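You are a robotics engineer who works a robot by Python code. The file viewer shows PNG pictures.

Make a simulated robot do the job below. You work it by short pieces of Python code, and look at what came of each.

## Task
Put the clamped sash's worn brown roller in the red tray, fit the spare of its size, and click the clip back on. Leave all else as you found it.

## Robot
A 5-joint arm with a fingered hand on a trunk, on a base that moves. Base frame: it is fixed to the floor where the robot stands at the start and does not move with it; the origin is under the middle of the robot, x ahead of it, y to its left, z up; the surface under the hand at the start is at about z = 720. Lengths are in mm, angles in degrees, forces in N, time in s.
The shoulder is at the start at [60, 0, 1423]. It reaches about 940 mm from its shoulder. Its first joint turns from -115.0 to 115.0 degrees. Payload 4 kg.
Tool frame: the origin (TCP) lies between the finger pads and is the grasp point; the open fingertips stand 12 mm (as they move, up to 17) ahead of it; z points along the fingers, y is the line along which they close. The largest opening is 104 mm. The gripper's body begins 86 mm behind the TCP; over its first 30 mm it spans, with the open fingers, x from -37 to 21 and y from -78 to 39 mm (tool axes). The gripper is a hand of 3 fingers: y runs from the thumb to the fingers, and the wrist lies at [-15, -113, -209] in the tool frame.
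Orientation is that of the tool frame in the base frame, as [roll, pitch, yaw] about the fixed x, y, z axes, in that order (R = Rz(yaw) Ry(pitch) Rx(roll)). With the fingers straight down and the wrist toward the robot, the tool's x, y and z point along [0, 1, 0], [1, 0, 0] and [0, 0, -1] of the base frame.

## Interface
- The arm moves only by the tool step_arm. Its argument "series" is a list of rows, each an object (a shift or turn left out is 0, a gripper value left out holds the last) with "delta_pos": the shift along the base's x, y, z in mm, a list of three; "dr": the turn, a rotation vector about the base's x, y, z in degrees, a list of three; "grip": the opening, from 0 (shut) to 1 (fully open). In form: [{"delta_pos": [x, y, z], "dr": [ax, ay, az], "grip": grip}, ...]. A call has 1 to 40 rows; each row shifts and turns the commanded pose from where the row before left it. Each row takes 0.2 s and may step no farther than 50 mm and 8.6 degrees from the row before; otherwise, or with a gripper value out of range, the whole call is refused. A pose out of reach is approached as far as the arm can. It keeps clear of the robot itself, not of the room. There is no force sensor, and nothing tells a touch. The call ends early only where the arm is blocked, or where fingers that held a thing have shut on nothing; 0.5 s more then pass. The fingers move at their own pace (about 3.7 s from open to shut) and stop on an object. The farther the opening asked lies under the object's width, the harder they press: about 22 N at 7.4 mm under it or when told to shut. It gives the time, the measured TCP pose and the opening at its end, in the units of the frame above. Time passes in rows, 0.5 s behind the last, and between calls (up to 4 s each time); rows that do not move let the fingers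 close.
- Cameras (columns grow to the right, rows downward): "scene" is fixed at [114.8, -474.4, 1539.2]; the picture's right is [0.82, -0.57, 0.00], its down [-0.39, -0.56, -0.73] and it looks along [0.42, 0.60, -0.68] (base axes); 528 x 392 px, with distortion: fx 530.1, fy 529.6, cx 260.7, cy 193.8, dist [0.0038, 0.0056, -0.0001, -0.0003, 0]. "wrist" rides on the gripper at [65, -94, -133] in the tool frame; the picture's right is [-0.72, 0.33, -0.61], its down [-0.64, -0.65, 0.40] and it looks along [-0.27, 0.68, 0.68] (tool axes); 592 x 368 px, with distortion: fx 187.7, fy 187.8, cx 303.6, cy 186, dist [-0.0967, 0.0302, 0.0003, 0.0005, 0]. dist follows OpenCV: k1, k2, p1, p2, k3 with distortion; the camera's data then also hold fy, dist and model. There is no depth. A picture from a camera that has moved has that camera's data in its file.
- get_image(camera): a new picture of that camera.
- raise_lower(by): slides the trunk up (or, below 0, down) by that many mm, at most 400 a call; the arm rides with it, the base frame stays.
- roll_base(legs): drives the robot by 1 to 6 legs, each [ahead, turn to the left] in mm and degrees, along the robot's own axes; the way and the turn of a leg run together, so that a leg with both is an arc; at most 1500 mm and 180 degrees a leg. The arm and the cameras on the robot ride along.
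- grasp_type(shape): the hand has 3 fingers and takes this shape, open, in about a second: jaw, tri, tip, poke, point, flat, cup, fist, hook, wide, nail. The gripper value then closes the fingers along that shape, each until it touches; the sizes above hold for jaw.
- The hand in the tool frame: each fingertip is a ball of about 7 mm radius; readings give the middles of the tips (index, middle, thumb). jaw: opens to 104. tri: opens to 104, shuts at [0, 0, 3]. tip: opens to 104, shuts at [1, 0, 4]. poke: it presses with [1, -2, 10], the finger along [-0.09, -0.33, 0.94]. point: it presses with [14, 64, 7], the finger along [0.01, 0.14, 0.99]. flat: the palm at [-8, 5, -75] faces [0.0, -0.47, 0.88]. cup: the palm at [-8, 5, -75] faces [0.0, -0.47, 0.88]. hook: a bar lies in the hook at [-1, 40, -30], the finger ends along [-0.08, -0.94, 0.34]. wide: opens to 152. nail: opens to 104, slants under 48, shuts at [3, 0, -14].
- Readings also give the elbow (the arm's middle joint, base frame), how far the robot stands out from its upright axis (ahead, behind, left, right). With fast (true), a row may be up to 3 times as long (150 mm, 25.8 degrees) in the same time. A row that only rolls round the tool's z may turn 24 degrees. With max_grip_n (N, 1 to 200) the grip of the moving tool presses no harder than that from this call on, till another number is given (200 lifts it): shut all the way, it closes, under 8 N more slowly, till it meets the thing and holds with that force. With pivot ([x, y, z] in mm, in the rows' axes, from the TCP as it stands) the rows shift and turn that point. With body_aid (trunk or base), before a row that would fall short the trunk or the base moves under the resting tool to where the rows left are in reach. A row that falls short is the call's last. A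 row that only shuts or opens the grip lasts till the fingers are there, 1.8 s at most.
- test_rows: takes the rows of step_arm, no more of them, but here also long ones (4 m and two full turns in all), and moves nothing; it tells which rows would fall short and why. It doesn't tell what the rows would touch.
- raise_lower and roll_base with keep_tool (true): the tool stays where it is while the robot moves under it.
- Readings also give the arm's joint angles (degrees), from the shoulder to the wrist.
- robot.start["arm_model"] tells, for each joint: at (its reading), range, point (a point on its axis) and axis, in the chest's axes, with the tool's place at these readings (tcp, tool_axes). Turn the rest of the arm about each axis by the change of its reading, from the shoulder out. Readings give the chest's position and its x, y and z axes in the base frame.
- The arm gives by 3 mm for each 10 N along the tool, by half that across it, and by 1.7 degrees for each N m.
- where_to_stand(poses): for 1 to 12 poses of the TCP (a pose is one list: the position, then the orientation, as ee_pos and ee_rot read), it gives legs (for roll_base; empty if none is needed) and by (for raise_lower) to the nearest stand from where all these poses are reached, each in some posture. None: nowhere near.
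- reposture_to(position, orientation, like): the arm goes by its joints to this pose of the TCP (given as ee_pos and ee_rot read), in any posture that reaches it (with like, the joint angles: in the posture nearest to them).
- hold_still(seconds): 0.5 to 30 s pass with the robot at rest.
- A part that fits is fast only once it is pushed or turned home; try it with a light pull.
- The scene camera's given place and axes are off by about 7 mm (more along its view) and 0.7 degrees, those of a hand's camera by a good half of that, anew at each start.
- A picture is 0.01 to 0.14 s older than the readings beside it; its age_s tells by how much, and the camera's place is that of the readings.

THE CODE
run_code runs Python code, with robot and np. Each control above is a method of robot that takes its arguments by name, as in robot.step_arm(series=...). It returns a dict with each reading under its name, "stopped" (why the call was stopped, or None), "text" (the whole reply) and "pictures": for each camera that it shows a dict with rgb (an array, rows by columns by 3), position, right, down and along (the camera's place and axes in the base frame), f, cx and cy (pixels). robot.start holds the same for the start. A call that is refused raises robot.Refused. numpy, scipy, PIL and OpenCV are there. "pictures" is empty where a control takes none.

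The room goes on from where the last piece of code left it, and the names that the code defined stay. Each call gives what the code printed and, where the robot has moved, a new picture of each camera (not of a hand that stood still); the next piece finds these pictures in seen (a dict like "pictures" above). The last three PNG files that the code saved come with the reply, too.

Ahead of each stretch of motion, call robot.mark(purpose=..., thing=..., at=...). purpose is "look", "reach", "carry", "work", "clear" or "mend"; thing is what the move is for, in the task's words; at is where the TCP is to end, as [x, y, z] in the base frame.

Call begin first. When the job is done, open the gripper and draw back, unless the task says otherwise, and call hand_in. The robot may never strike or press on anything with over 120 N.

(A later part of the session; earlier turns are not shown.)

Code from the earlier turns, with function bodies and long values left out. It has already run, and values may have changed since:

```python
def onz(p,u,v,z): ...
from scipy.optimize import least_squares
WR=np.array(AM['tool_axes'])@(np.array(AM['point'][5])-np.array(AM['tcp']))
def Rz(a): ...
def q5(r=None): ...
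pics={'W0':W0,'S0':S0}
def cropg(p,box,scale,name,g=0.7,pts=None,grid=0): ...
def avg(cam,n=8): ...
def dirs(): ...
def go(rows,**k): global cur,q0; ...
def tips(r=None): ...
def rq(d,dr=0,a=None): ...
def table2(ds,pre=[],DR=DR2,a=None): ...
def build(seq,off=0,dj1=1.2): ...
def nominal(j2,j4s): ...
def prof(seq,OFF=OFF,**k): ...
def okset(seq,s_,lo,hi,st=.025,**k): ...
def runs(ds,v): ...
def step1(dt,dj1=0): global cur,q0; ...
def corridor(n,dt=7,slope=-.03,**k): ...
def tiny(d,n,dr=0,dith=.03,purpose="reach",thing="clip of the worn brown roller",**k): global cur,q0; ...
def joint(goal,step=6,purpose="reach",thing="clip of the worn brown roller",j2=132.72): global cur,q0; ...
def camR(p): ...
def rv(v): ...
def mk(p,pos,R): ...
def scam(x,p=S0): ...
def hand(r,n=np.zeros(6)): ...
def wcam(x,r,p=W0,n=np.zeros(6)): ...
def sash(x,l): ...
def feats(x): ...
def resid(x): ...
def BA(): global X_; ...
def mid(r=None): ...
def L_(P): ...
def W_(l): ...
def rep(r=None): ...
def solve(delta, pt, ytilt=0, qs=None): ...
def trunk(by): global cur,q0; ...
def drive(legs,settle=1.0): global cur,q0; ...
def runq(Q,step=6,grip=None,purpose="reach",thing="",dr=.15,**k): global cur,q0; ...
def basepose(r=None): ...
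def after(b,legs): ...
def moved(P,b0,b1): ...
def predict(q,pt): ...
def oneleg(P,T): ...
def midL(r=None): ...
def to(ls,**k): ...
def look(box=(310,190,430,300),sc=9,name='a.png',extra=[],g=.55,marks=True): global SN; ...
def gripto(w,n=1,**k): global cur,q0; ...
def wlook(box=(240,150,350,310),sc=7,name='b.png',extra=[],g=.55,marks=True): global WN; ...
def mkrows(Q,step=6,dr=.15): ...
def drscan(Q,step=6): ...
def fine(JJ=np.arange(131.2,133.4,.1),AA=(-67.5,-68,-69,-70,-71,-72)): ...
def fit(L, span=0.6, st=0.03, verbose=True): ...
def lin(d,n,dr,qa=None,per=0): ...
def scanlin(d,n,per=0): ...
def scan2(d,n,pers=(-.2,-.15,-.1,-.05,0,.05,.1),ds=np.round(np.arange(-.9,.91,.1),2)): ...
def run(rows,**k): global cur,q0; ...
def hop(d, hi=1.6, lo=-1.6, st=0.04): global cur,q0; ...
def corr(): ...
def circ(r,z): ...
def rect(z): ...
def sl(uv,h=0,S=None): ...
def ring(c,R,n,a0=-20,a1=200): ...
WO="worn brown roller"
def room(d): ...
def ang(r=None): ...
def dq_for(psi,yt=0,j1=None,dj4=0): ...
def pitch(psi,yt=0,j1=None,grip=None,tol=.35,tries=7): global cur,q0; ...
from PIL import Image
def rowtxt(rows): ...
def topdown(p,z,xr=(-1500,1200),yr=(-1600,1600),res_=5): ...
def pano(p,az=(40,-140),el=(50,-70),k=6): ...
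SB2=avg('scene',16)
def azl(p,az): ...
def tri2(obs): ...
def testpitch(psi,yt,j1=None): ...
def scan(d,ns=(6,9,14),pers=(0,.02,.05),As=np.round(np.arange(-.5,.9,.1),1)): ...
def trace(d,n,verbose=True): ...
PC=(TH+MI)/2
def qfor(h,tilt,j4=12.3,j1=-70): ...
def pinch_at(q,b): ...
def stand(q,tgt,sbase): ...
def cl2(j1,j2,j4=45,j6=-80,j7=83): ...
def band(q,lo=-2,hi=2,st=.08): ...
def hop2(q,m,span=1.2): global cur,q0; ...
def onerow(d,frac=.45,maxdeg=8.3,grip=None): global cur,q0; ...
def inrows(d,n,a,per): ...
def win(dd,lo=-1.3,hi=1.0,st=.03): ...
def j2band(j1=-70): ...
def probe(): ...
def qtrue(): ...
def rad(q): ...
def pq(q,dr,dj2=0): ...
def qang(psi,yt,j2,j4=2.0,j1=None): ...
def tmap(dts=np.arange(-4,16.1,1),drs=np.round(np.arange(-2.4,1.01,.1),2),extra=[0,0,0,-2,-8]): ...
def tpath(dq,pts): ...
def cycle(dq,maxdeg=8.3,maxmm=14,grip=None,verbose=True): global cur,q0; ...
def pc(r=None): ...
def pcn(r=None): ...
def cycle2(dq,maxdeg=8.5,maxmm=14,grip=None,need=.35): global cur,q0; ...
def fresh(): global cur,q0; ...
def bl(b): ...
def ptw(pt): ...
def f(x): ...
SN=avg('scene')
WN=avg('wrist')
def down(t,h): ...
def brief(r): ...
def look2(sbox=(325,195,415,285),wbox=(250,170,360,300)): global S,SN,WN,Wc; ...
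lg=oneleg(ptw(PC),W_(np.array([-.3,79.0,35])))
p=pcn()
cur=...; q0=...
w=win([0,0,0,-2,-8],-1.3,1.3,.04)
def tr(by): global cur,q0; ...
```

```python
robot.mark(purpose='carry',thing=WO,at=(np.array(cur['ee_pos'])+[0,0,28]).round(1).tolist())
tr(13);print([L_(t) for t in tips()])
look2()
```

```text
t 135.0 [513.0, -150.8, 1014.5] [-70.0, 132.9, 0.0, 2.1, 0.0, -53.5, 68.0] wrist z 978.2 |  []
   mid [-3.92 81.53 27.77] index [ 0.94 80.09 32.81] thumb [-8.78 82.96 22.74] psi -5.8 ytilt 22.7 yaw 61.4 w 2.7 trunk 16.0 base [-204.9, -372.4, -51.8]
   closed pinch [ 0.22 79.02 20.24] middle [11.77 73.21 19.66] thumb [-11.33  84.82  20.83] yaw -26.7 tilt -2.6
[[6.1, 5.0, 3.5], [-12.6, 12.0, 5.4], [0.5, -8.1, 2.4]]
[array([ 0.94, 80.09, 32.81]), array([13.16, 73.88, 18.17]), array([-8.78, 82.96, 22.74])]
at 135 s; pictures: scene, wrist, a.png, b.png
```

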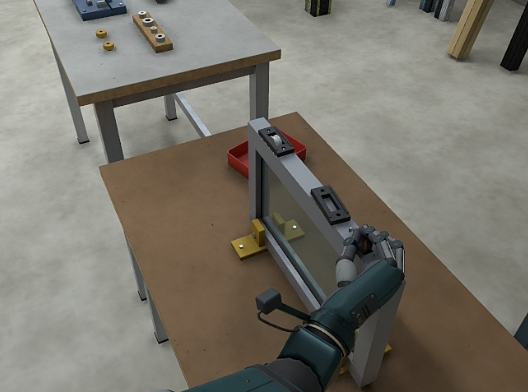

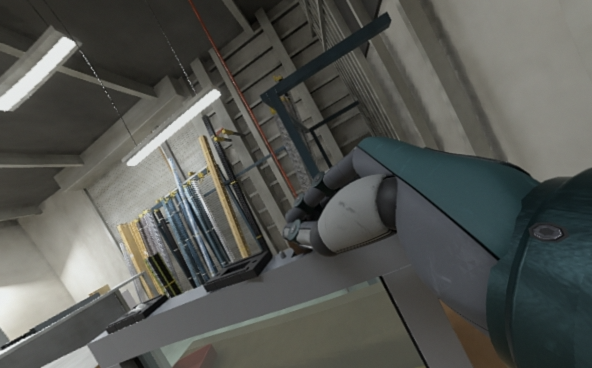

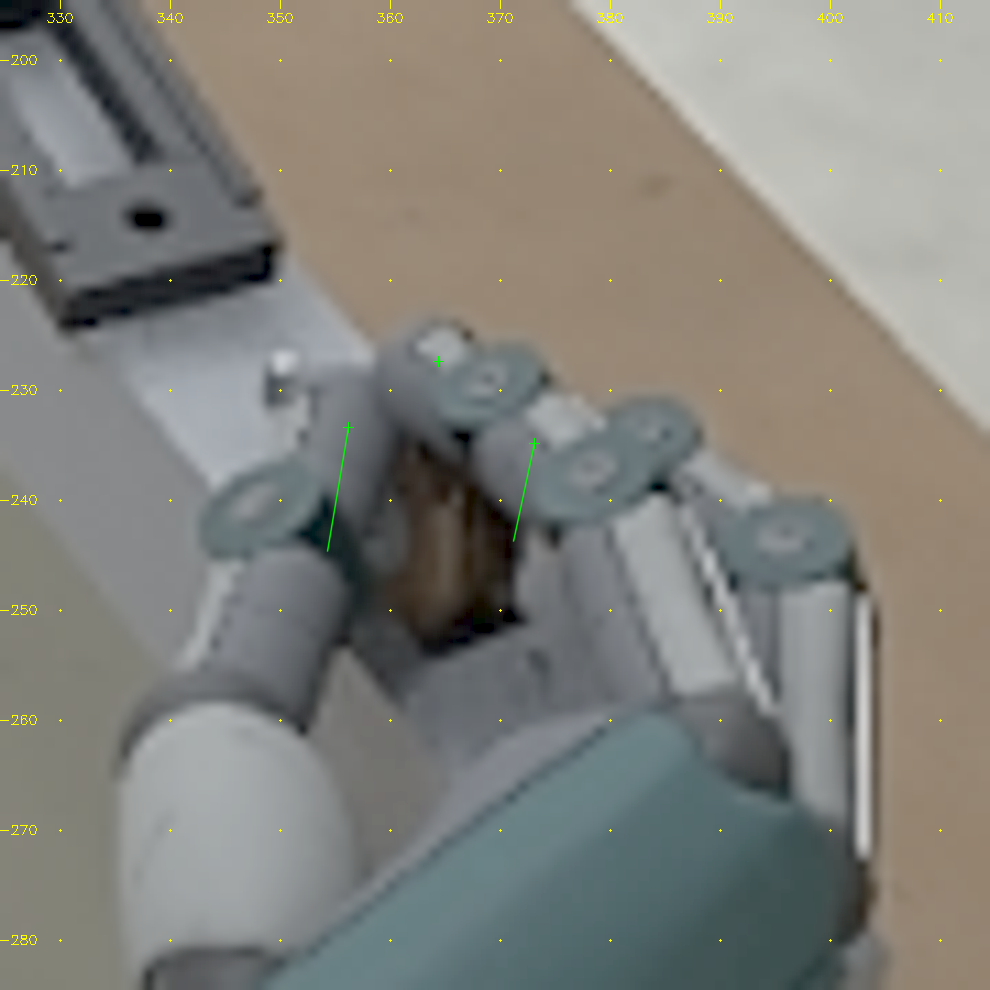

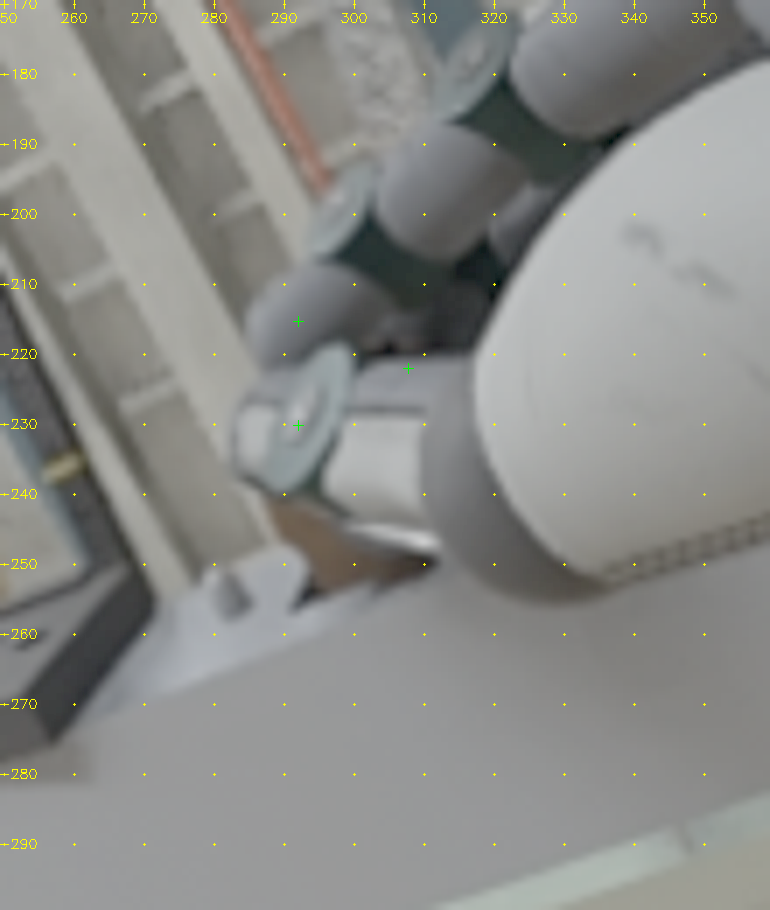

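```python
tr(15);print([L_(t) for t in tips()])
look2();WH0=WN;SH0=SN
```

```text
t 135.9 [513.5, -151.3, 1028.9] [-70.0, 132.9, 0.0, 1.9, 0.0, -53.3, 68.0] wrist z 992.9 |  []
   mid [-4.5  81.17 41.74] index [-0.79 79.79 46.32] thumb [-8.22 82.55 37.15] psi -5.9 ytilt 22.6 yaw 61.4 w 3.2 trunk 1.0 base [-204.9, -372.4, -51.7]
   closed pinch [ 0.78 78.6  34.64] middle [12.33 72.8  34.03] thumb [-10.77  84.41  35.25] yaw -26.7 tilt -2.7
[[6.0, 2.7, 2.6], [-11.7, 10.3, 4.4], [0.5, -8.1, 2.4]]
[array([-0.79, 79.79, 46.32]), array([11.56, 73.53, 32.81]), array([-8.22, 82.55, 37.15])]
at 136 s; pictures: scene, wrist, a.png, b.png
```

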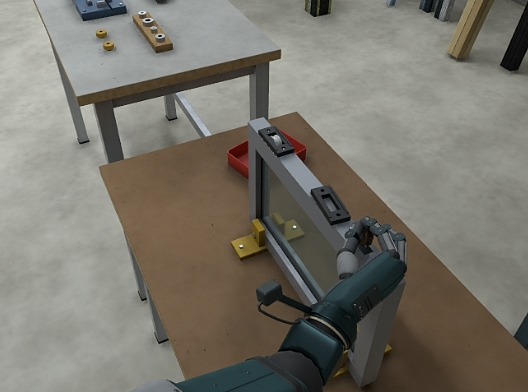

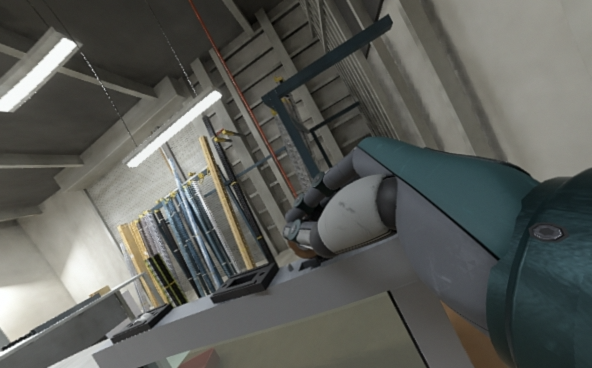

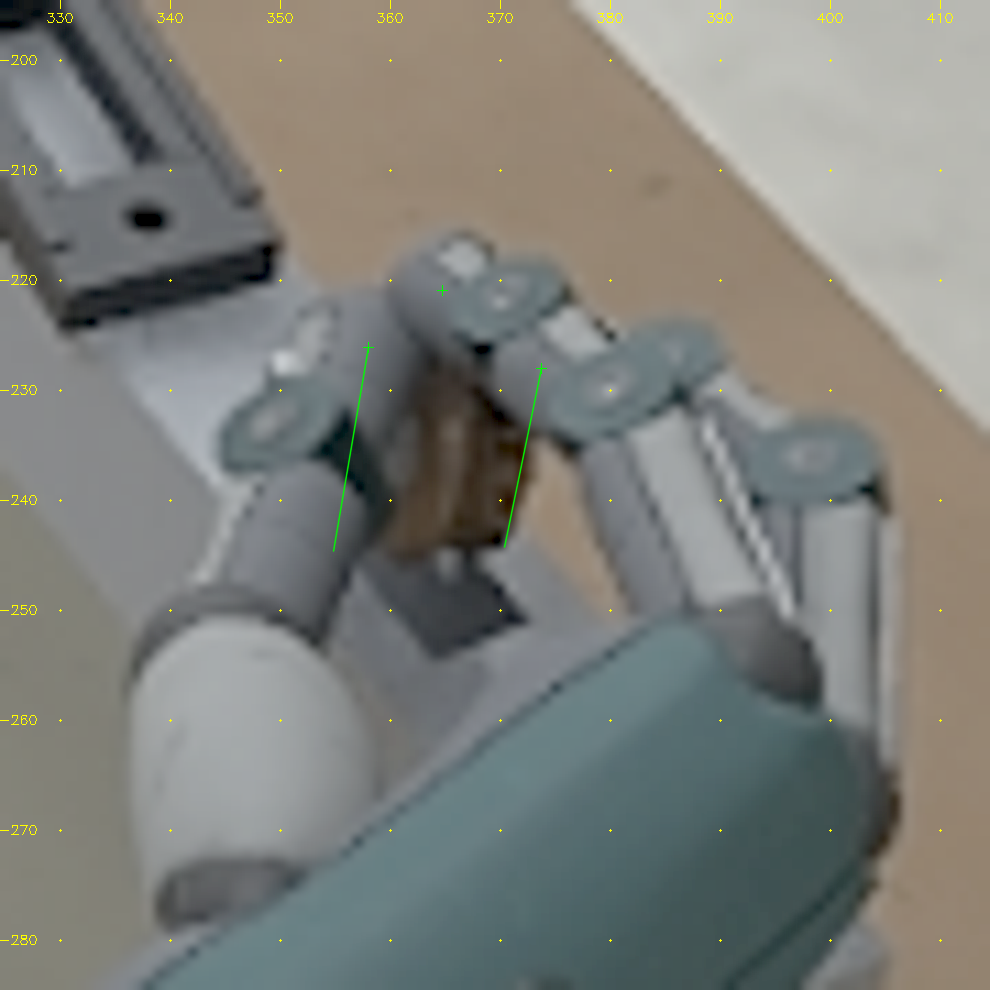

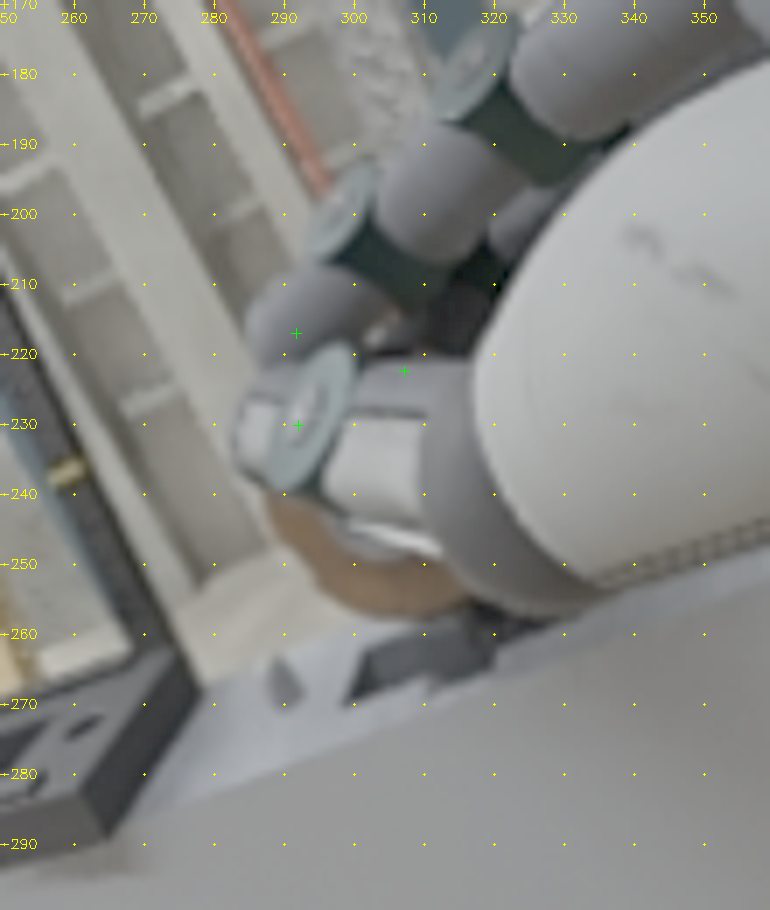

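```python
S=scam(X_,SB2);cropg(S,(215,105,325,195),9,'a.png',.6,grid=10)
for uv in [(228,150.5),(305.5,147),(282,131),(248,140.5),(248,164),(296,152.5)]: print(uv,L_(onz(S,*uv,755)).round())
for uv in [(229.5,165),(305,159),(248,178)]: print('bottom',uv,L_(onz(S,*uv,720)).round())
HP={'roller':(PC,18),'mid pip':([-14,36,-28],10),'mcp':([-15,30,-70],14),'thenar':([-5,-45,-90],38),'flange':(WR*.66,42),'wrist':(WR,55)}
def route(legs,n=8,show=True):
    b0=basepose();Pw={k:ptw(v[0]) for k,v in HP.items()};b=b0.copy();out=[]
    for d,t in legs:
        for fr in np.linspace(0,1,n+1)[1:]:
            bb=after(b,[[d*fr,t*fr]]);B=bl(bb);c={}
            for k in HP:
                l=L_(moved(Pw[k],b0,bb));c[k]=np.hypot(max(abs(l[0])-16,0),max(-l[1],l[1]-416,0))-HP[k][1]
            k=min(c,key=c.get);l=L_(moved(Pw['roller'],b0,bb));out.append((B,l,c))
            if show: print(B.round(),'roller',l.round(),k,round(c[k]),'rib %.0f legs %.0f %.0f'%(np.hypot(B[0]+539,B[1]+545),np.hypot(B[0]+232,B[1]-690),np.hypot(B[0]+250,B[1]+270)))
        b=after(b,[[d,t]])
        if show: print()
    return out
b0=basepose();Pw=ptw(PC)
def mk(x): return [[-200,0],[x[0],-62],[x[1],x[2]],[x[3],x[4]]]
def f(x):
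    b=after(b0,mk(x));b3=after(b0,mk(x)[:3]);return np.r_[L_(moved(Pw,b0,b))[:2]-[85,588],(bl(b)[2]+62)*5,L_(moved(Pw,b0,b3))[:2]-[-20,620]]
o=least_squares(f,[-200,-600,35,120,8]);print(o.x,o.fun);route(mk(o.x),6);
```

```text
(228, 150.5) [  29.  632. -234.]
(305.5, 147) [ 202.  561. -234.]
(282, 131) [ 181.  644. -234.]
(248, 140.5) [  89.  646. -234.]
(248, 164) [  50.  565. -234.]
(296, 152.5) [ 171.  553. -234.]
bottom (229.5, 165) [  26.  620. -269.]
bottom (305, 159) [ 201.  559. -269.]
bottom (248, 178) [  46.  557. -269.]
[  67.82 -963.27   24.03  296.11   18.87] [ 0. -0.  0.  0. -0.]
[-703. -229.  -43.] roller [-24. 101.  35.] roller -10 rib 356 legs 1033 455
[-727. -206.  -43.] roller [-48. 124.  35.] mid pip 5 rib 387 legs 1024 481
[-752. -184.  -43.] roller [-72. 147.  35.] mid pip 29 rib 419 legs 1017 509
[-776. -161.  -43.] roller [-97. 169.  35.] mid pip 54 rib 451 legs 1010 537
[-800. -138.  -43.] roller [-121.  192.   35.] mid pip 78 rib 483 legs 1005 566
[-825. -116.  -43.] roller [-146.  215.   35.] mid pip 102 rib 516 legs 1000 595

[-817. -124.  -53.] roller [-90.  79.  35.] mid pip 55 rib 505 legs 1003 586
[-811. -134.  -64.] roller [-59. -64.  35.] roller 59 rib 493 legs 1007 578
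[-807. -144.  -74.] roller [ -55. -211.   35.] roller 196 rib 482 legs 1013 571
[-805. -155.  -84.] roller [ -77. -356.   35.] roller 343 rib 472 legs 1021 567
[-805. -167.  -95.] roller [-125. -494.   35.] thenar 476 rib 463 legs 1031 565
[-807. -178. -105.] roller [-196. -622.   35.] wrist 598 rib 455 legs 1041 565

[-771.  -21. -101.] roller [-131. -422.   35.] thenar 402 rib 573 legs 892 577
[-746.  137.  -97.] roller [ -80. -218.   35.] roller 209 rib 713 legs 755 642
[-733.  297.  -93.] roller [-43. -10.  35.] roller 11 rib 864 legs 636 745
[-730.  458.  -89.] roller [-21. 199.  35.] roller -13 rib 1021 legs 550 872
[-739.  618.  -85.] roller [-13. 410.  35.] roller -18 rib 1180 legs 512 1014
[-759.  777.  -81.] roller [-20. 620.  35.] mcp 144 rib 1340 legs 534 1164

[-750.  729.  -78.] roller [ -3. 612.  35.] mcp 127 rib 1291 legs 519 1117
[-738.  681.  -75.] roller [ 14. 606.  35.] mcp 113 rib 1242 legs 506 1069
[-723.  634.  -71.] roller [ 31. 600.  35.] mcp 104 rib 1193 legs 495 1020
[-706.  587.  -68.] roller [ 49. 595.  35.] mcp 97 rib 1145 legs 485 971
[-687.  542.  -65.] roller [ 67. 591.  35.] mcp 92 rib 1097 legs 478 922
[-665.  498.  -62.] roller [ 85. 588.  35.] mcp 92 rib 1050 legs 474 873
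at 136 s; pictures: a.png
```

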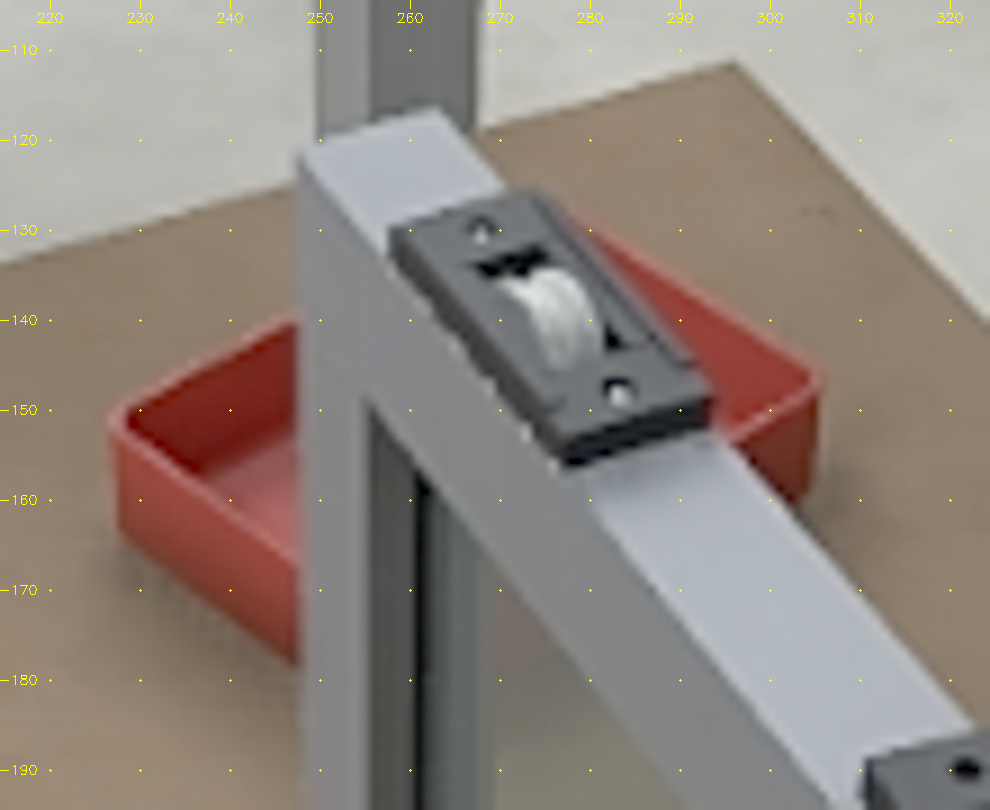

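```python
def mk(p,pos,R):
    q=dict(p);q['position']=np.array(pos);q['right'],q['down'],q['along']=R[:,0],R[:,1],R[:,2];return q
print(np.abs(scam(X_,SB2)['right']-S['right']).max(),np.abs(scam(X_,SB2)['along']-S['along']).max())
from scipy.optimize import minimize
def evalroute(legs,n=7):
    b0=basepose();Pw=np.array([ptw(v[0]) for v in HP.values()]);rad_=np.array([v[1] for v in HP.values()]);rel=(Pw-np.r_[b0[:2],0])@Rz(-b0[2]).T
    b=b0.copy();Bs=[];Ls=[]
    for d,t in legs:
        for fr in np.linspace(0,1,n+1)[1:]:
            B=bl(after(b,[[d*fr,t*fr]]));Bs.append(B);Ls.append((rel@Rz(B[2]).T)[:,:2]+B[:2])
        b=after(b,[[d,t]])
    Bs=np.array(Bs);Ls=np.array(Ls)
    c=np.hypot(np.maximum(np.abs(Ls[...,0])-16,0),np.maximum(np.maximum(-Ls[...,1],Ls[...,1]-416),0))-rad_
    return Bs,Ls,c.min(1)
def cost(x): L=x.reshape(-1,2);return np.sqrt(L[:,0]**2+(7*L[:,1])**2+1).sum()/100
def cons(x):
    Bs,Ls,c=evalroute([[-130,0]]+x.reshape(-1,2).tolist());return np.r_[c[7:]-55,Bs[:,0]+900]/10
def eq(x):
    Bs,Ls,c=evalroute([[-130,0]]+x.reshape(-1,2).tolist());return (Ls[-1,0]-[90,592])/10
for x0 in ([-250,-45,-450,10,130,8],[-300,-20,-200,20,250,0],[-500,-10,250,10]):
    o=minimize(cost,np.array(x0,float),constraints=[dict(type='ineq',fun=cons),dict(type='eq',fun=eq)],method='SLSQP',options=dict(maxiter=300));print(o.x.round(1),o.fun,o.success,cons(o.x).min(),evalroute([[-130,0]]+o.x.reshape(-1,2).tolist())[0][-1])
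```

```text
0.0 0.0
[   -344.2     -49.6 -157041.2  -10314.2 -129889.9  -19415.9] 3613.3003433232093 False -3.1397068071080185 [   562.31   -509.38 -29822.64]
[-483.   -71.5 -441.6   36.3  445.9   30.4] 16.991739100167933 True -1.2481251587814768e-09 [-614.37  319.35  -47.69]
[ -420.9   -60.5 -1545.4   -54.8] 21.892647967352012 True -7.10883796273265e-11 [  81.16 1347.25 -158.18]
at 136 s; pictures: none, as the robot has not moved
```

```python
def cons(x):
    Bs,Ls,c=evalroute([[-150,0]]+x.reshape(-1,2).tolist(),10);return np.r_[c[10:]-62,Bs[:,0]+960,c[-1]-75]/10
def eq(x):
    Bs,Ls,c=evalroute([[-150,0]]+x.reshape(-1,2).tolist());return (Ls[-1,0]-[90,592])/10
o=minimize(cost,np.array([-483,-71.5,-441.6,36.3,445.9,30.4]),constraints=[dict(type='ineq',fun=cons),dict(type='eq',fun=eq)],method='SLSQP',options=dict(maxiter=300));print(o.x.round(1),o.fun,o.success)
LT=[[-150,0]]+o.x.reshape(-1,2).tolist();route(LT,7);
```

```text
[-581.8  -77.5 -399.2   53.3  409.9   12.3] 17.603548645073023 True
[-694. -237.  -43.] roller [-15.  93.  35.] roller -18 rib 345 legs 1036 445
[-710. -223.  -43.] roller [-31. 108.  35.] mid pip -10 rib 365 legs 1030 462
[-725. -208.  -43.] roller [-46. 122.  35.] mid pip 3 rib 385 legs 1025 479
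[-741. -193.  -43.] roller [-62. 137.  35.] mid pip 19 rib 405 legs 1020 497
[-757. -179.  -43.] roller [-78. 152.  35.] mid pip 34 rib 426 legs 1015 515
[-773. -164.  -43.] roller [-93. 166.  35.] mid pip 50 rib 447 legs 1011 533
[-788. -150.  -43.] roller [-109.  181.   35.] mid pip 66 rib 467 legs 1007 552

[-843.  -88.  -54.] roller [-113.  106.   35.] mid pip 79 rib 549 legs 989 621
[-885.  -16.  -65.] roller [-132.   34.   35.] roller 98 rib 632 legs 962 684
[-913.   62.  -76.] roller [-164.  -33.   35.] roller 133 rib 713 legs 926 742
[-925.  144.  -87.] roller [-208.  -93.   35.] roller 196 rib 790 legs 882 792
[-921.  227.  -98.] roller [-263. -144.   35.] roller 268 rib 862 legs 830 835
[-901.  308. -109.] roller [-327. -182.   35.] roller 342 rib 927 legs 771 871
[-866.  383. -120.] roller [-397. -208.   35.] roller 416 rib 984 legs 705 898

[-841.  434. -113.] roller [-297.  -90.   35.] roller 277 rib 1025 legs 661 919
[-822.  488. -105.] roller [-214.   41.   35.] roller 180 rib 1071 legs 624 950
[-811.  544.  -98.] roller [-149.  181.   35.] roller 115 rib 1122 legs 597 989
[-807.  601.  -90.] roller [-103.  329.   35.] roller 69 rib 1177 legs 582 1034
[-811.  657.  -82.] roller [-77. 481.  35.] mid pip 68 rib 1233 legs 580 1084
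[-823.  713.  -75.] roller [-71. 636.  35.] mcp 174 rib 1290 legs 591 1138
[-841.  767.  -67.] roller [-86. 790.  35.] mcp 310 rib 1347 legs 614 1194

[-818.  714.  -65.] roller [-64. 759.  35.] mcp 272 rib 1289 legs 586 1136
[-792.  661.  -64.] roller [-40. 730.  35.] mcp 236 rib 1232 legs 561 1077
[-766.  609.  -62.] roller [-16. 701.  35.] mcp 201 rib 1176 legs 540 1019
[-737.  557.  -60.] roller [  9. 672.  35.] mcp 169 rib 1120 legs 522 960
[-707.  507.  -58.] roller [ 35. 645.  35.] mcp 141 rib 1066 legs 509 902
[-676.  458.  -57.] roller [ 62. 618.  35.] flange 115 rib 1012 legs 501 843
[-643.  409.  -55.] roller [ 90. 592.  35.] flange 75 rib 960 legs 498 785
at 136 s; pictures: none, as the robot has not moved
```

```python
TR=W_(np.array([90,592,0.]));TR[2]=775
robot.mark(purpose='carry',thing=WO,at=TR.round(1).tolist())
drive(LT[:2],settle=0);print(bl(basepose()),cur['fingertips'])
WN=avg('wrist');Wc=wcam(X_,cur,WN);pics['W12']=Wc
cropg(Wc,(250,170,360,300),7,'b.png',.5,grid=10)
Image.fromarray(pano(Wc)).save('a.png')
SEMPTY=avg('scene',16);cropg(scam(X_,SEMPTY),(338,220,385,267),21,'c.png',.55,grid=5)
```

```text
t 139.0 [416.1, -55.7, 1029.5] [-70.1, 133.3, 0.0, 1.2, 0.0, -53.0, 68.0] wrist z 993.5 | stopped in leg 2: the robot was blocked (arm near the robot's body) []
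   mid [-115.28  161.61   42.31] index [-111.57  159.2    46.92] thumb [-118.98  164.01   37.7 ] psi -5.9 ytilt 22.7 yaw 57.9 w 1.5 trunk 1.0 base [-316.1, -231.1, -55.1]
[-809.98 -129.32  -46.28] [[6.0, 2.7, 2.6], [-11.7, 10.3, 4.4], [1.0, -9.0, 3.7]]
at 139 s; pictures: scene, wrist, b.png, a.png, c.png
```

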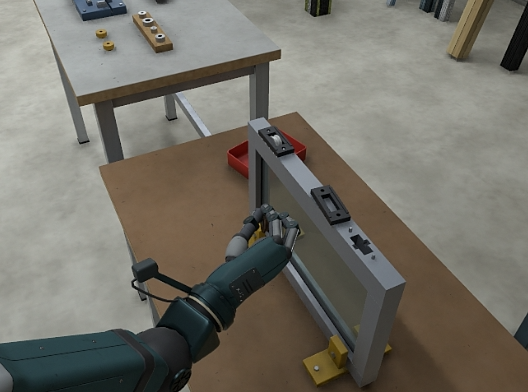

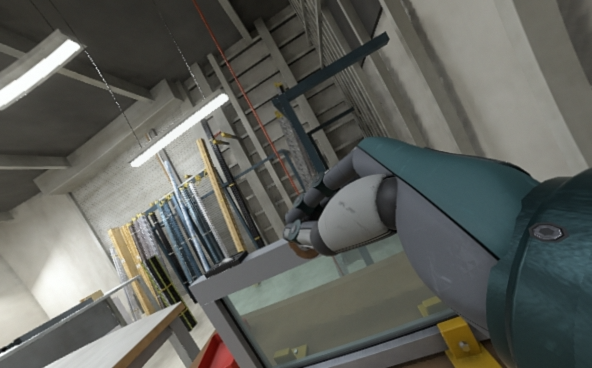

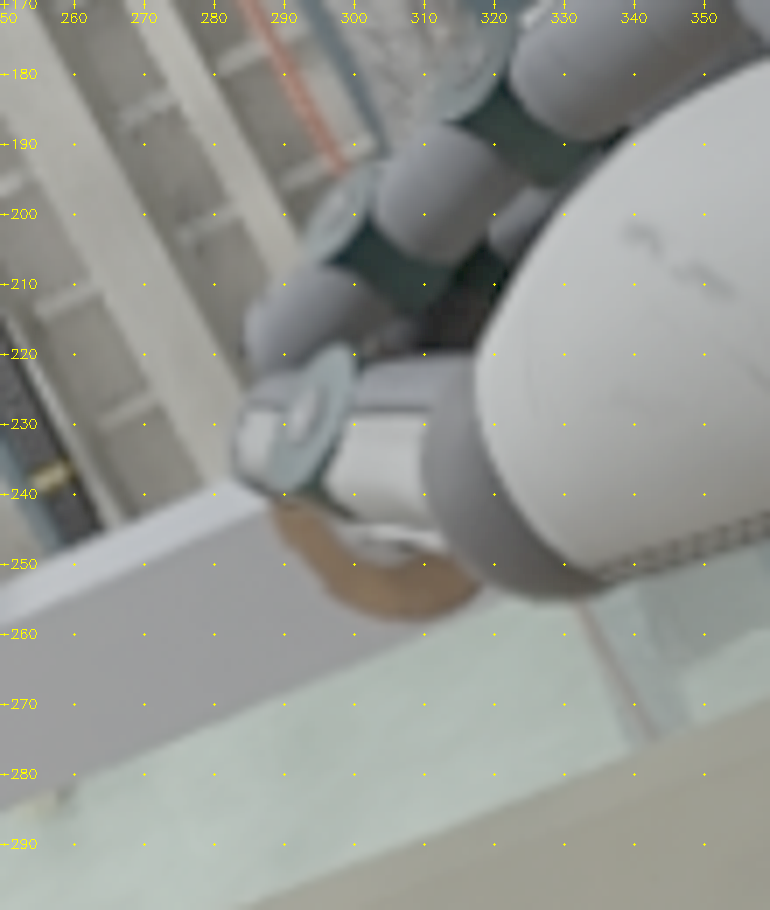

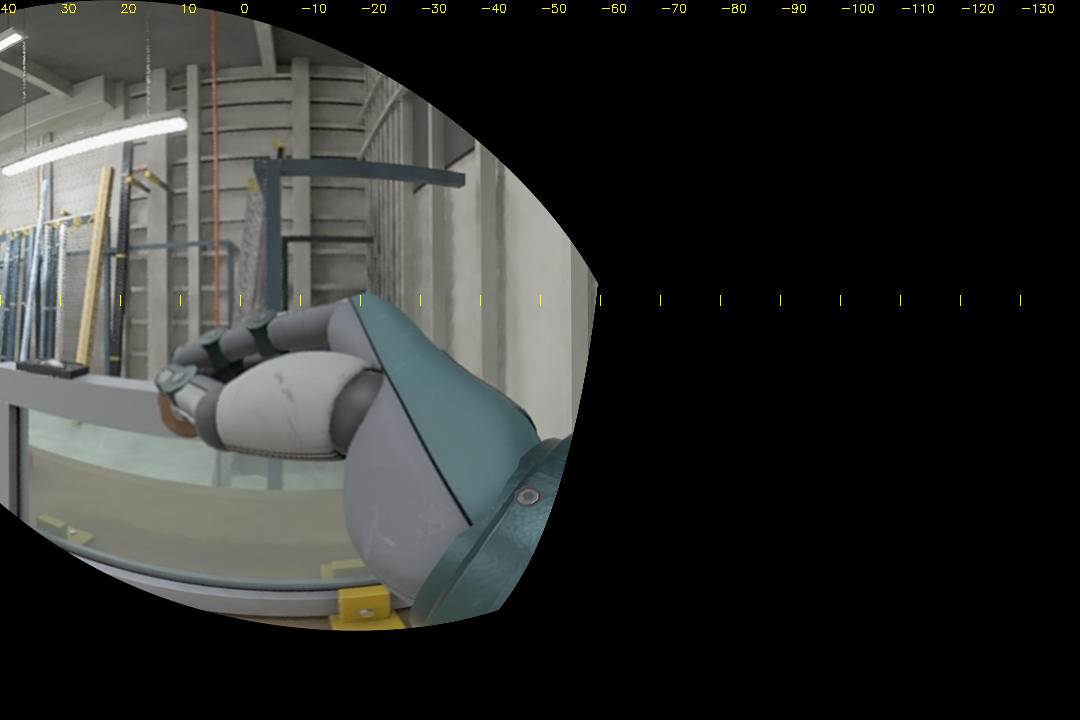

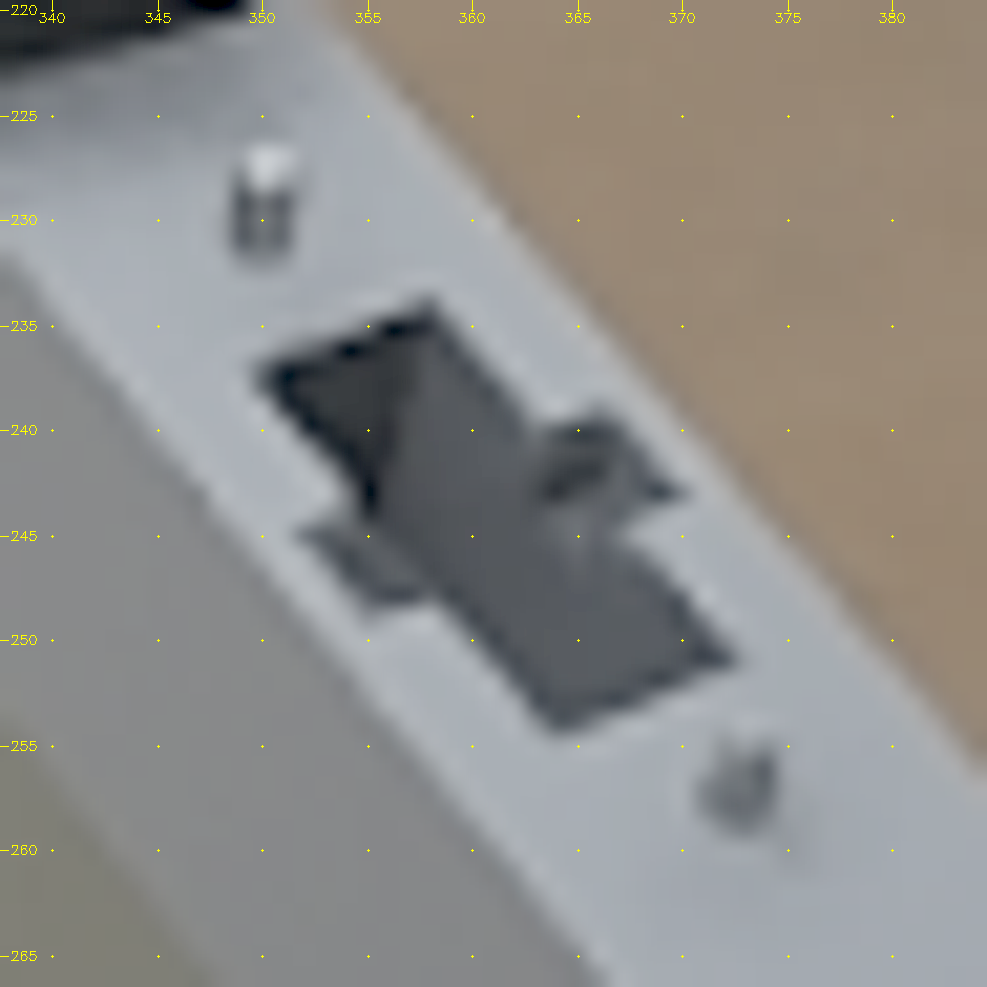

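```python
def plan3(x0,tgt=[90,592],cl=62,cend=75):
    def cons(x):
        Bs,Ls,c=evalroute(x.reshape(-1,2).tolist(),10);return np.r_[c-cl,Bs[:,0]+960,c[-1]-cend]/10
    def eq(x):
        Bs,Ls,c=evalroute(x.reshape(-1,2).tolist());return (Ls[-1,0]-tgt)/10
    o=minimize(cost,np.array(x0,float),constraints=[dict(type='ineq',fun=cons),dict(type='eq',fun=eq)],method='SLSQP',options=dict(maxiter=300));print(o.x.round(1),o.success,cons(o.x).min());return o.x.reshape(-1,2).tolist() if o.success else None
LT=plan3([-552,-74,-399,53,410,12])
drive(LT[:1],settle=0);print(bl(basepose()),cur['fingertips'])
WN=avg('wrist');Wc=wcam(X_,cur,WN);pics['W13']=Wc
cropg(Wc,(250,170,360,300),7,'b.png',.5,grid=10)
```

```text
[-552.2  -74.5 -400.1   54.3  406.5   11.6] True 3.0833007258479483e-09
t 141.3 [408.1, -95.7, 1029.3] [-70.0, 132.9, 0.0, 2.0, 0.0, -53.4, 68.0] wrist z 993.7 | stopped in leg 1: the robot was blocked (arm near the robot's body) []
   mid [-116.49  121.02   42.11] index [-113.05  118.24   46.71] thumb [-119.94  123.79   37.51] psi -6.0 ytilt 22.6 yaw 52.0 w 1.7 trunk 1.0 base [-341.3, -193.2, -61.0]
[-840.71  -95.75  -52.16] [[6.0, 2.7, 2.6], [-11.7, 10.3, 4.4], [1.0, -9.0, 3.7]]
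at 141 s; pictures: scene, wrist, b.png
```

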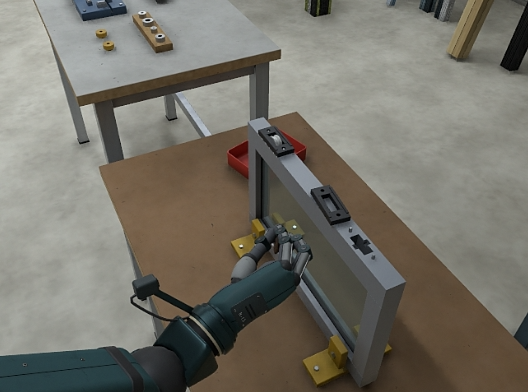

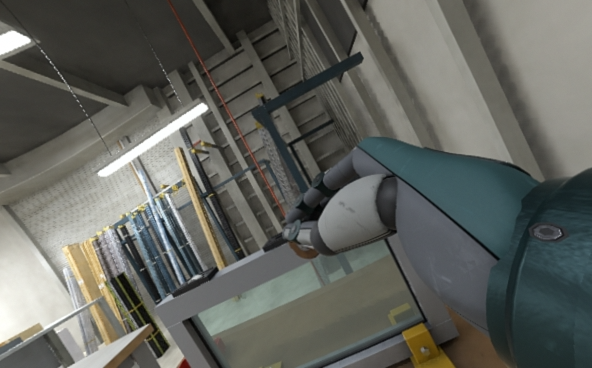

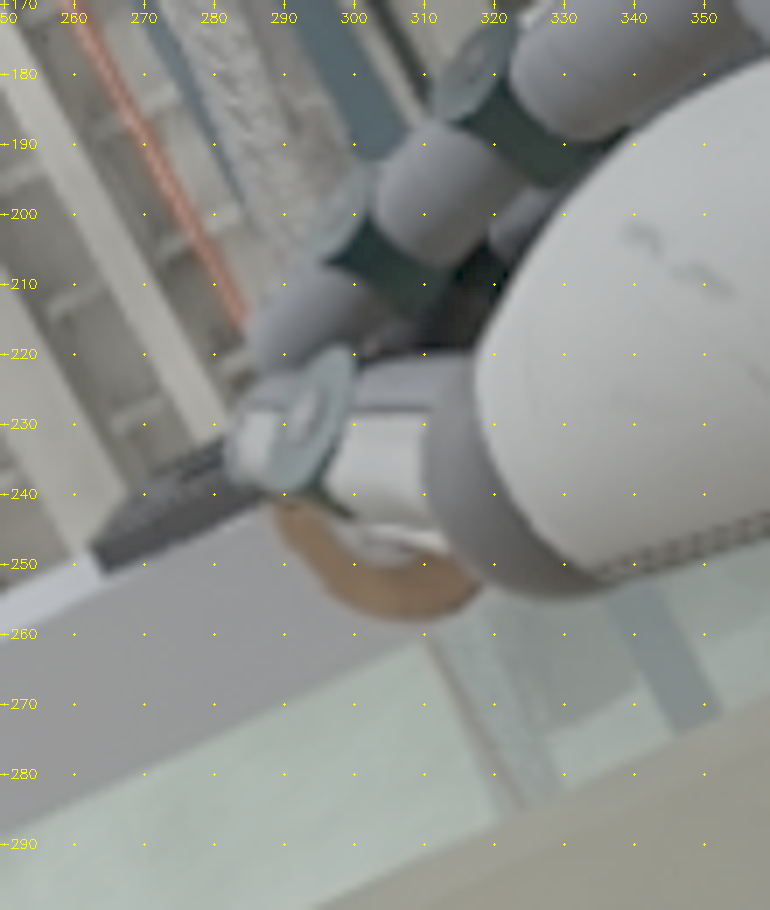

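```python
probe()
tmap(dts=np.arange(-8,8.1,2),drs=np.round(np.arange(-1.5,2.01,.1),2),extra=[0,0,0,2,8])
```

```text
roll [(-1.3, 0.68)] unroll [(-1.3, 0.59)] J6+ [(-1.3, 0.65)] J6- [(-1.3, 0.86)] J2 band [(132.66, 133.26)]
                      |                    
 -8.0  .....................#######........
 -6.0  ###########################.........
 -4.0  #########################...........
 -2.0  #######################.............
  0.0  #####################...............
  2.0  ####################................
  4.0  ###.#...............................
  6.0  ....................................
  8.0  ....................................
at 141 s; pictures: scene, wrist
```

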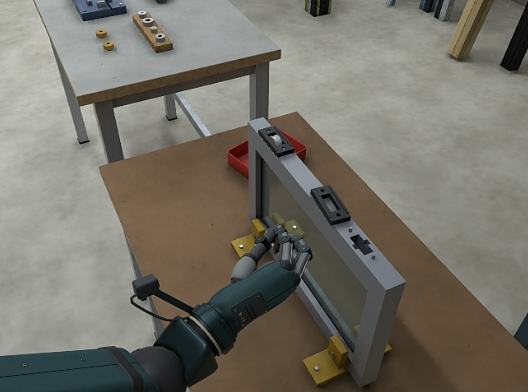

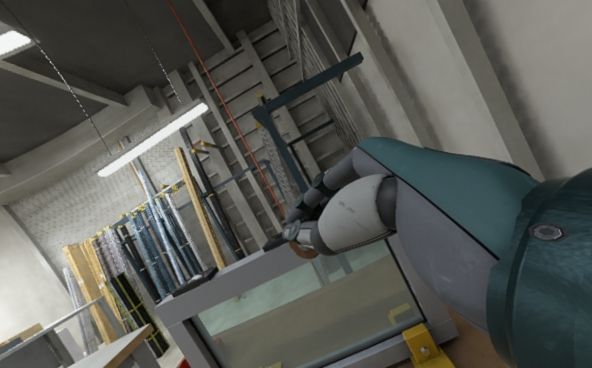

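```python
run([dict(delta_pos=(dirs()[0]*.5).tolist())])
print(win([0,0,0,2,8],-1.3,1.3,.05))
LT=plan3([-507,-68,-399,53,410,12])
drive(LT[:1],settle=0);print(bl(basepose()),cur['fingertips'])
WN=avg('wrist');Wc=wcam(X_,cur,WN);pics['W13']=Wc
cropg(Wc,(250,170,360,300),7,'b.png',.5,grid=10)
```

```text
t 141.7 [408.1, -95.7, 1029.3] [-70.0, 132.9, 0.0, 2.0, 0.0, -53.4, 68.0] wrist z 993.7 |  []
   mid [-116.49  121.02   42.11] index [-113.05  118.24   46.71] thumb [-119.94  123.79   37.51] psi -6.0 ytilt 22.6 yaw 52.0 w 1.7 trunk 1.0 base [-341.3, -193.2, -61.0]
[(-1.3, 0.0)]
[-507.2  -68.6 -399.8   54.7  405.    11.2] True 3.3234726970476914e-09
t 143.9 [398.3, -133.1, 1029.3] [-69.9, 132.5, 0.0, 2.6, 0.0, -53.6, 68.0] wrist z 994.0 | stopped in leg 1: the robot was blocked (arm near the robot's body) []
   mid [-119.94   82.65   42.11] index [-116.76   79.57   46.71] thumb [-123.12   85.73   37.51] psi -6.1 ytilt 22.6 yaw 46.7 w 1.7 trunk 1.0 base [-352.6, -167.0, -66.0]
[-855.9   -71.59  -57.28] [[6.0, 2.7, 2.6], [-11.7, 10.3, 4.4], [1.0, -9.0, 3.7]]
at 144 s; pictures: scene, wrist, b.png
```

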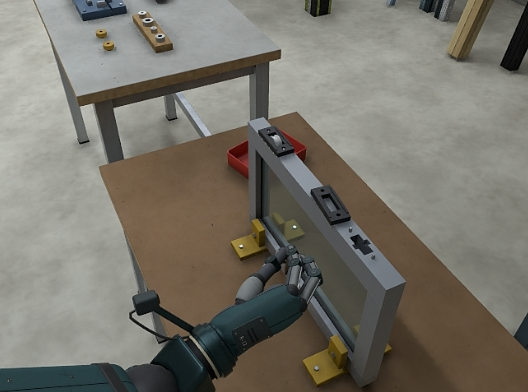

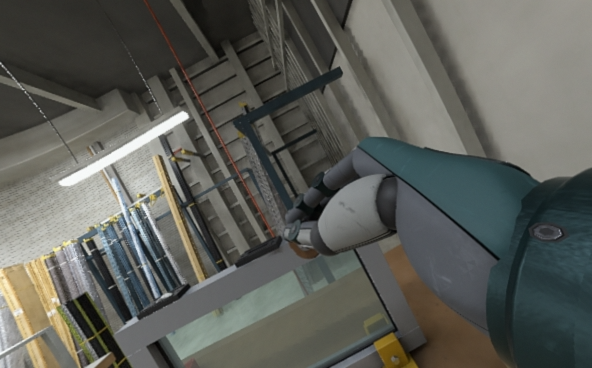

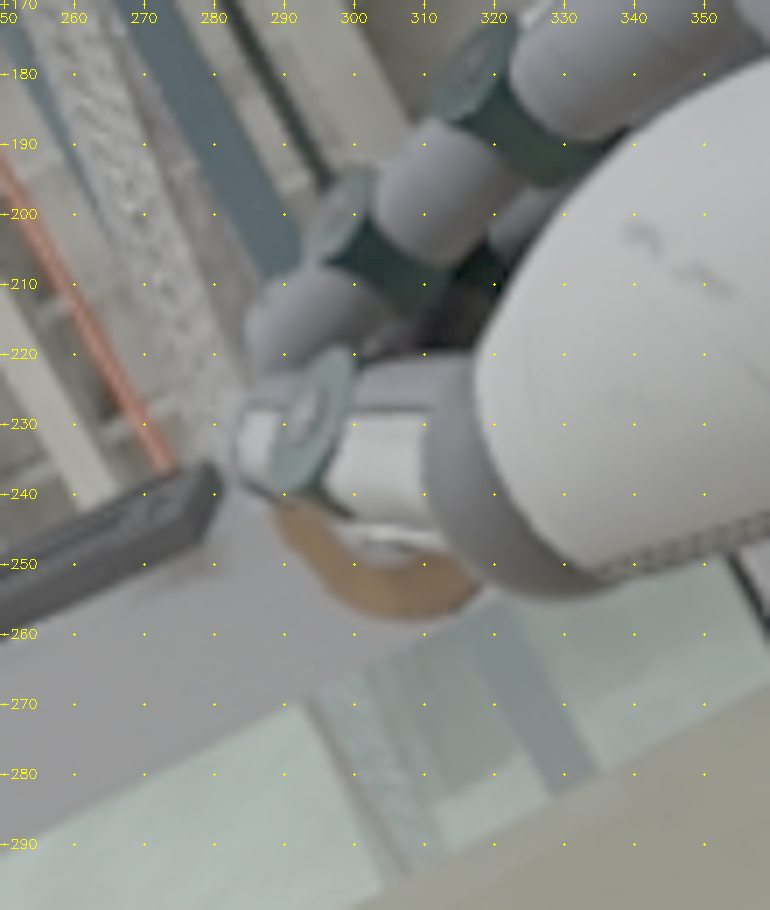

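```python
w=win([0,0,0,2,8],-1.3,1.3,.05);print(w)
run([dict(delta_pos=(dirs()[0]*.4).tolist())]);fresh()
print(win([0,0,0,2,8],-1.3,1.3,.05),j2band())
```

```text
[(-1.3, 0.0)]
t 144.2 [398.3, -133.1, 1029.3] [-69.9, 132.5, 0.0, 2.6, 0.0, -53.6, 68.0] wrist z 994.0 |  []
   mid [-119.54   82.16   41.78] index [-116.2    79.46   45.79] thumb [-122.88   84.86   37.78] psi -6.1 ytilt 22.6 yaw 46.7 w 2.3 trunk 1.0 base [-352.7, -166.9, -66.0]
t 144.8 [398.2, -132.9, 1029.4] [-69.9, 132.5, 0.0, 2.6, 0.0, -53.6, 68.0] wrist z 994.1 |  []
   mid [-119.67   82.34   41.88] index [-116.33   79.65   45.89] thumb [-123.01   85.04   37.88] psi -6.1 ytilt 22.6 yaw 46.7 w 2.5 trunk 1.0 base [-352.6, -167.0, -66.0]
[(-1.3, 0.15)] [(132.48, 133.02)]
at 145 s; pictures: scene, wrist
```

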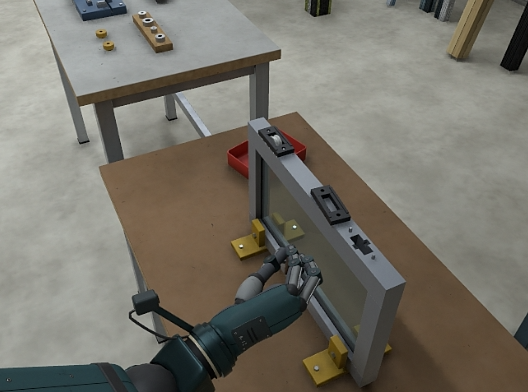

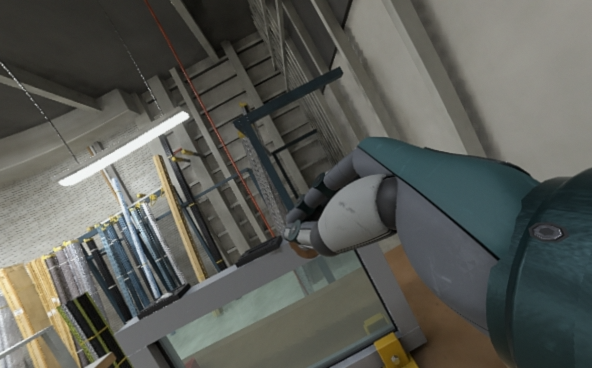

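```python
LT=plan3([-480,-63,-399,53,410,12])
drive(LT[:1],settle=0);print(bl(basepose()),cur['fingertips'])
WN=avg('wrist');Wc=wcam(X_,cur,WN);pics['W13']=Wc
cropg(Wc,(250,170,360,300),7,'b.png',.5,grid=10)
```

```text
[-477.8  -63.  -396.5   53.5  409.    12.2] True -4.1088554780799313e-10
t 147.0 [385.5, -171.2, 1028.4] [-69.9, 132.6, 0.0, 2.5, 0.0, -53.6, 68.0] wrist z 992.8 | stopped in leg 1: the robot was blocked (arm near the robot's body) []
   mid [-125.87   42.56   40.89] index [-122.8    39.56   44.89] thumb [-128.93   45.57   36.88] psi -6.0 ytilt 22.6 yaw 41.2 w 2.5 trunk 1.0 base [-371.1, -127.4, -71.7]
[-880.27  -35.31  -62.76] [[5.0, 2.8, 3.0], [-10.5, 11.2, 3.5], [0.9, -8.2, 3.2]]
at 147 s; pictures: scene, wrist, b.png
```

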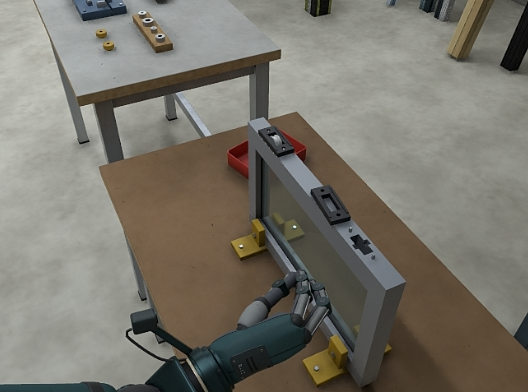

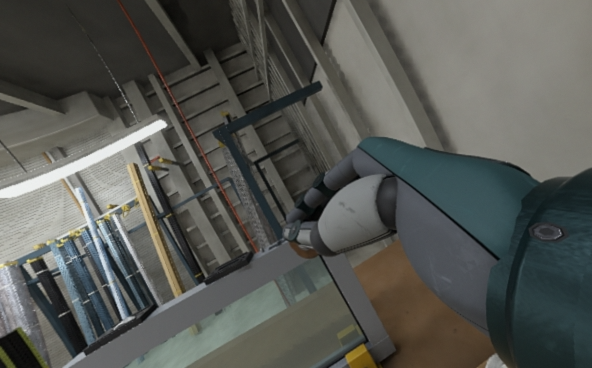

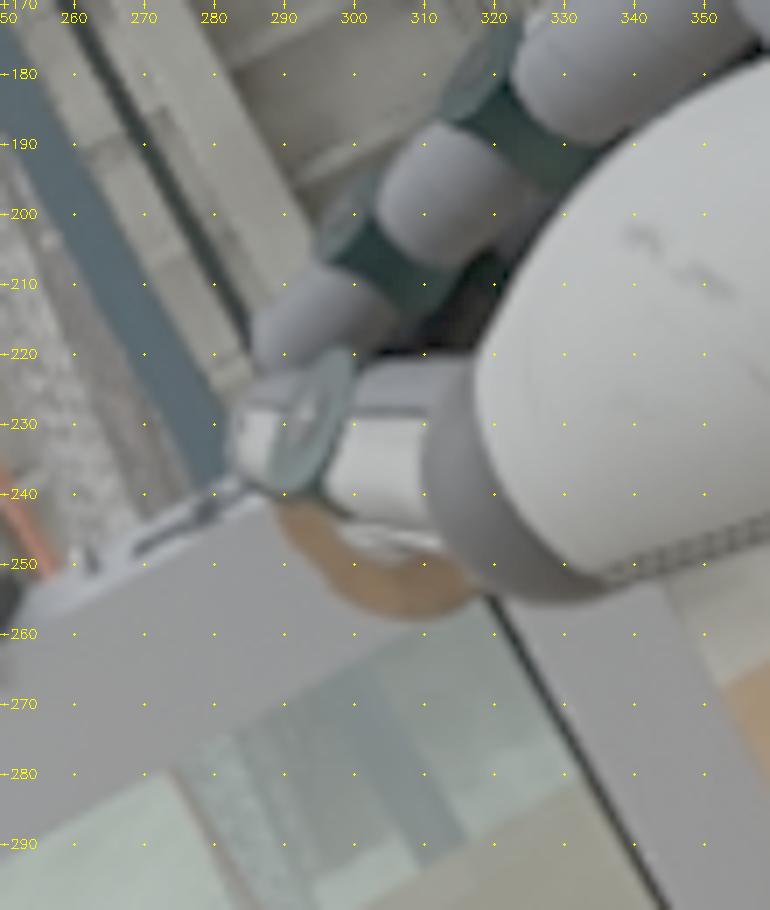

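```python
def plan4(x0,tgt=[90,592],cl=62,cend=75,ratio=18,nmin=-1030):
    def cons(x):
        L=x.reshape(-1,2);Bs,Ls,c=evalroute(L.tolist(),10);return np.r_[c-cl,Bs[:,0]-nmin,c[-1]-cend,np.abs(L[:,0])+ratio*L[:,1]]/10
    def eq(x):
        Bs,Ls,c=evalroute(x.reshape(-1,2).tolist());return (Ls[-1,0]-tgt)/10
    o=minimize(cost,np.array(x0,float),constraints=[dict(type='ineq',fun=cons),dict(type='eq',fun=eq)],method='SLSQP',options=dict(maxiter=300));print(o.x.round(1),round(o.fun,1),o.success,cons(o.x).min());return o.x.reshape(-1,2).tolist() if o.success else None
for ra,nm in [(18,-1030),(18,-1080),(24,-1100),(15,-1000)]:
    L=plan4([-750,-40,-100,35,500,5],ratio=ra,nmin=nm)
LT=plan4([-750,-40,-100,35,500,5],ratio=18,nmin=-1030);route(LT,5);
```

```text
[-590.4  -32.8 -155.3   42.3  475.7   -5.7] 14.4 False -9.3
[ -52.4   22.6 -183.5   41.4  533.5  -29.6] 10.8 False -8.02704231942497
[-828.6  -34.5   -0.    64.3  518.3  -21.6] 18.5 True -1.1368683772161604e-14
[-539.6  -36.  -278.4   31.8  519.7    7.2] 14.7 False -9.3
[-590.4  -32.8 -155.3   42.3  475.7   -5.7] 14.4 False -9.3
Traceback (most recent call last):
  File "code186", line 9, in <module>
    LT=plan4([-750,-40,-100,35,500,5],ratio=18,nmin=-1030);route(LT,5);
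                                                           ~~~~~^^^^^^
  File "code177", line 7, in route
    for d,t in legs:
               ^^^^
TypeError: 'NoneType' object is not iterable
at 147 s; pictures: none, as the robot has not moved
```

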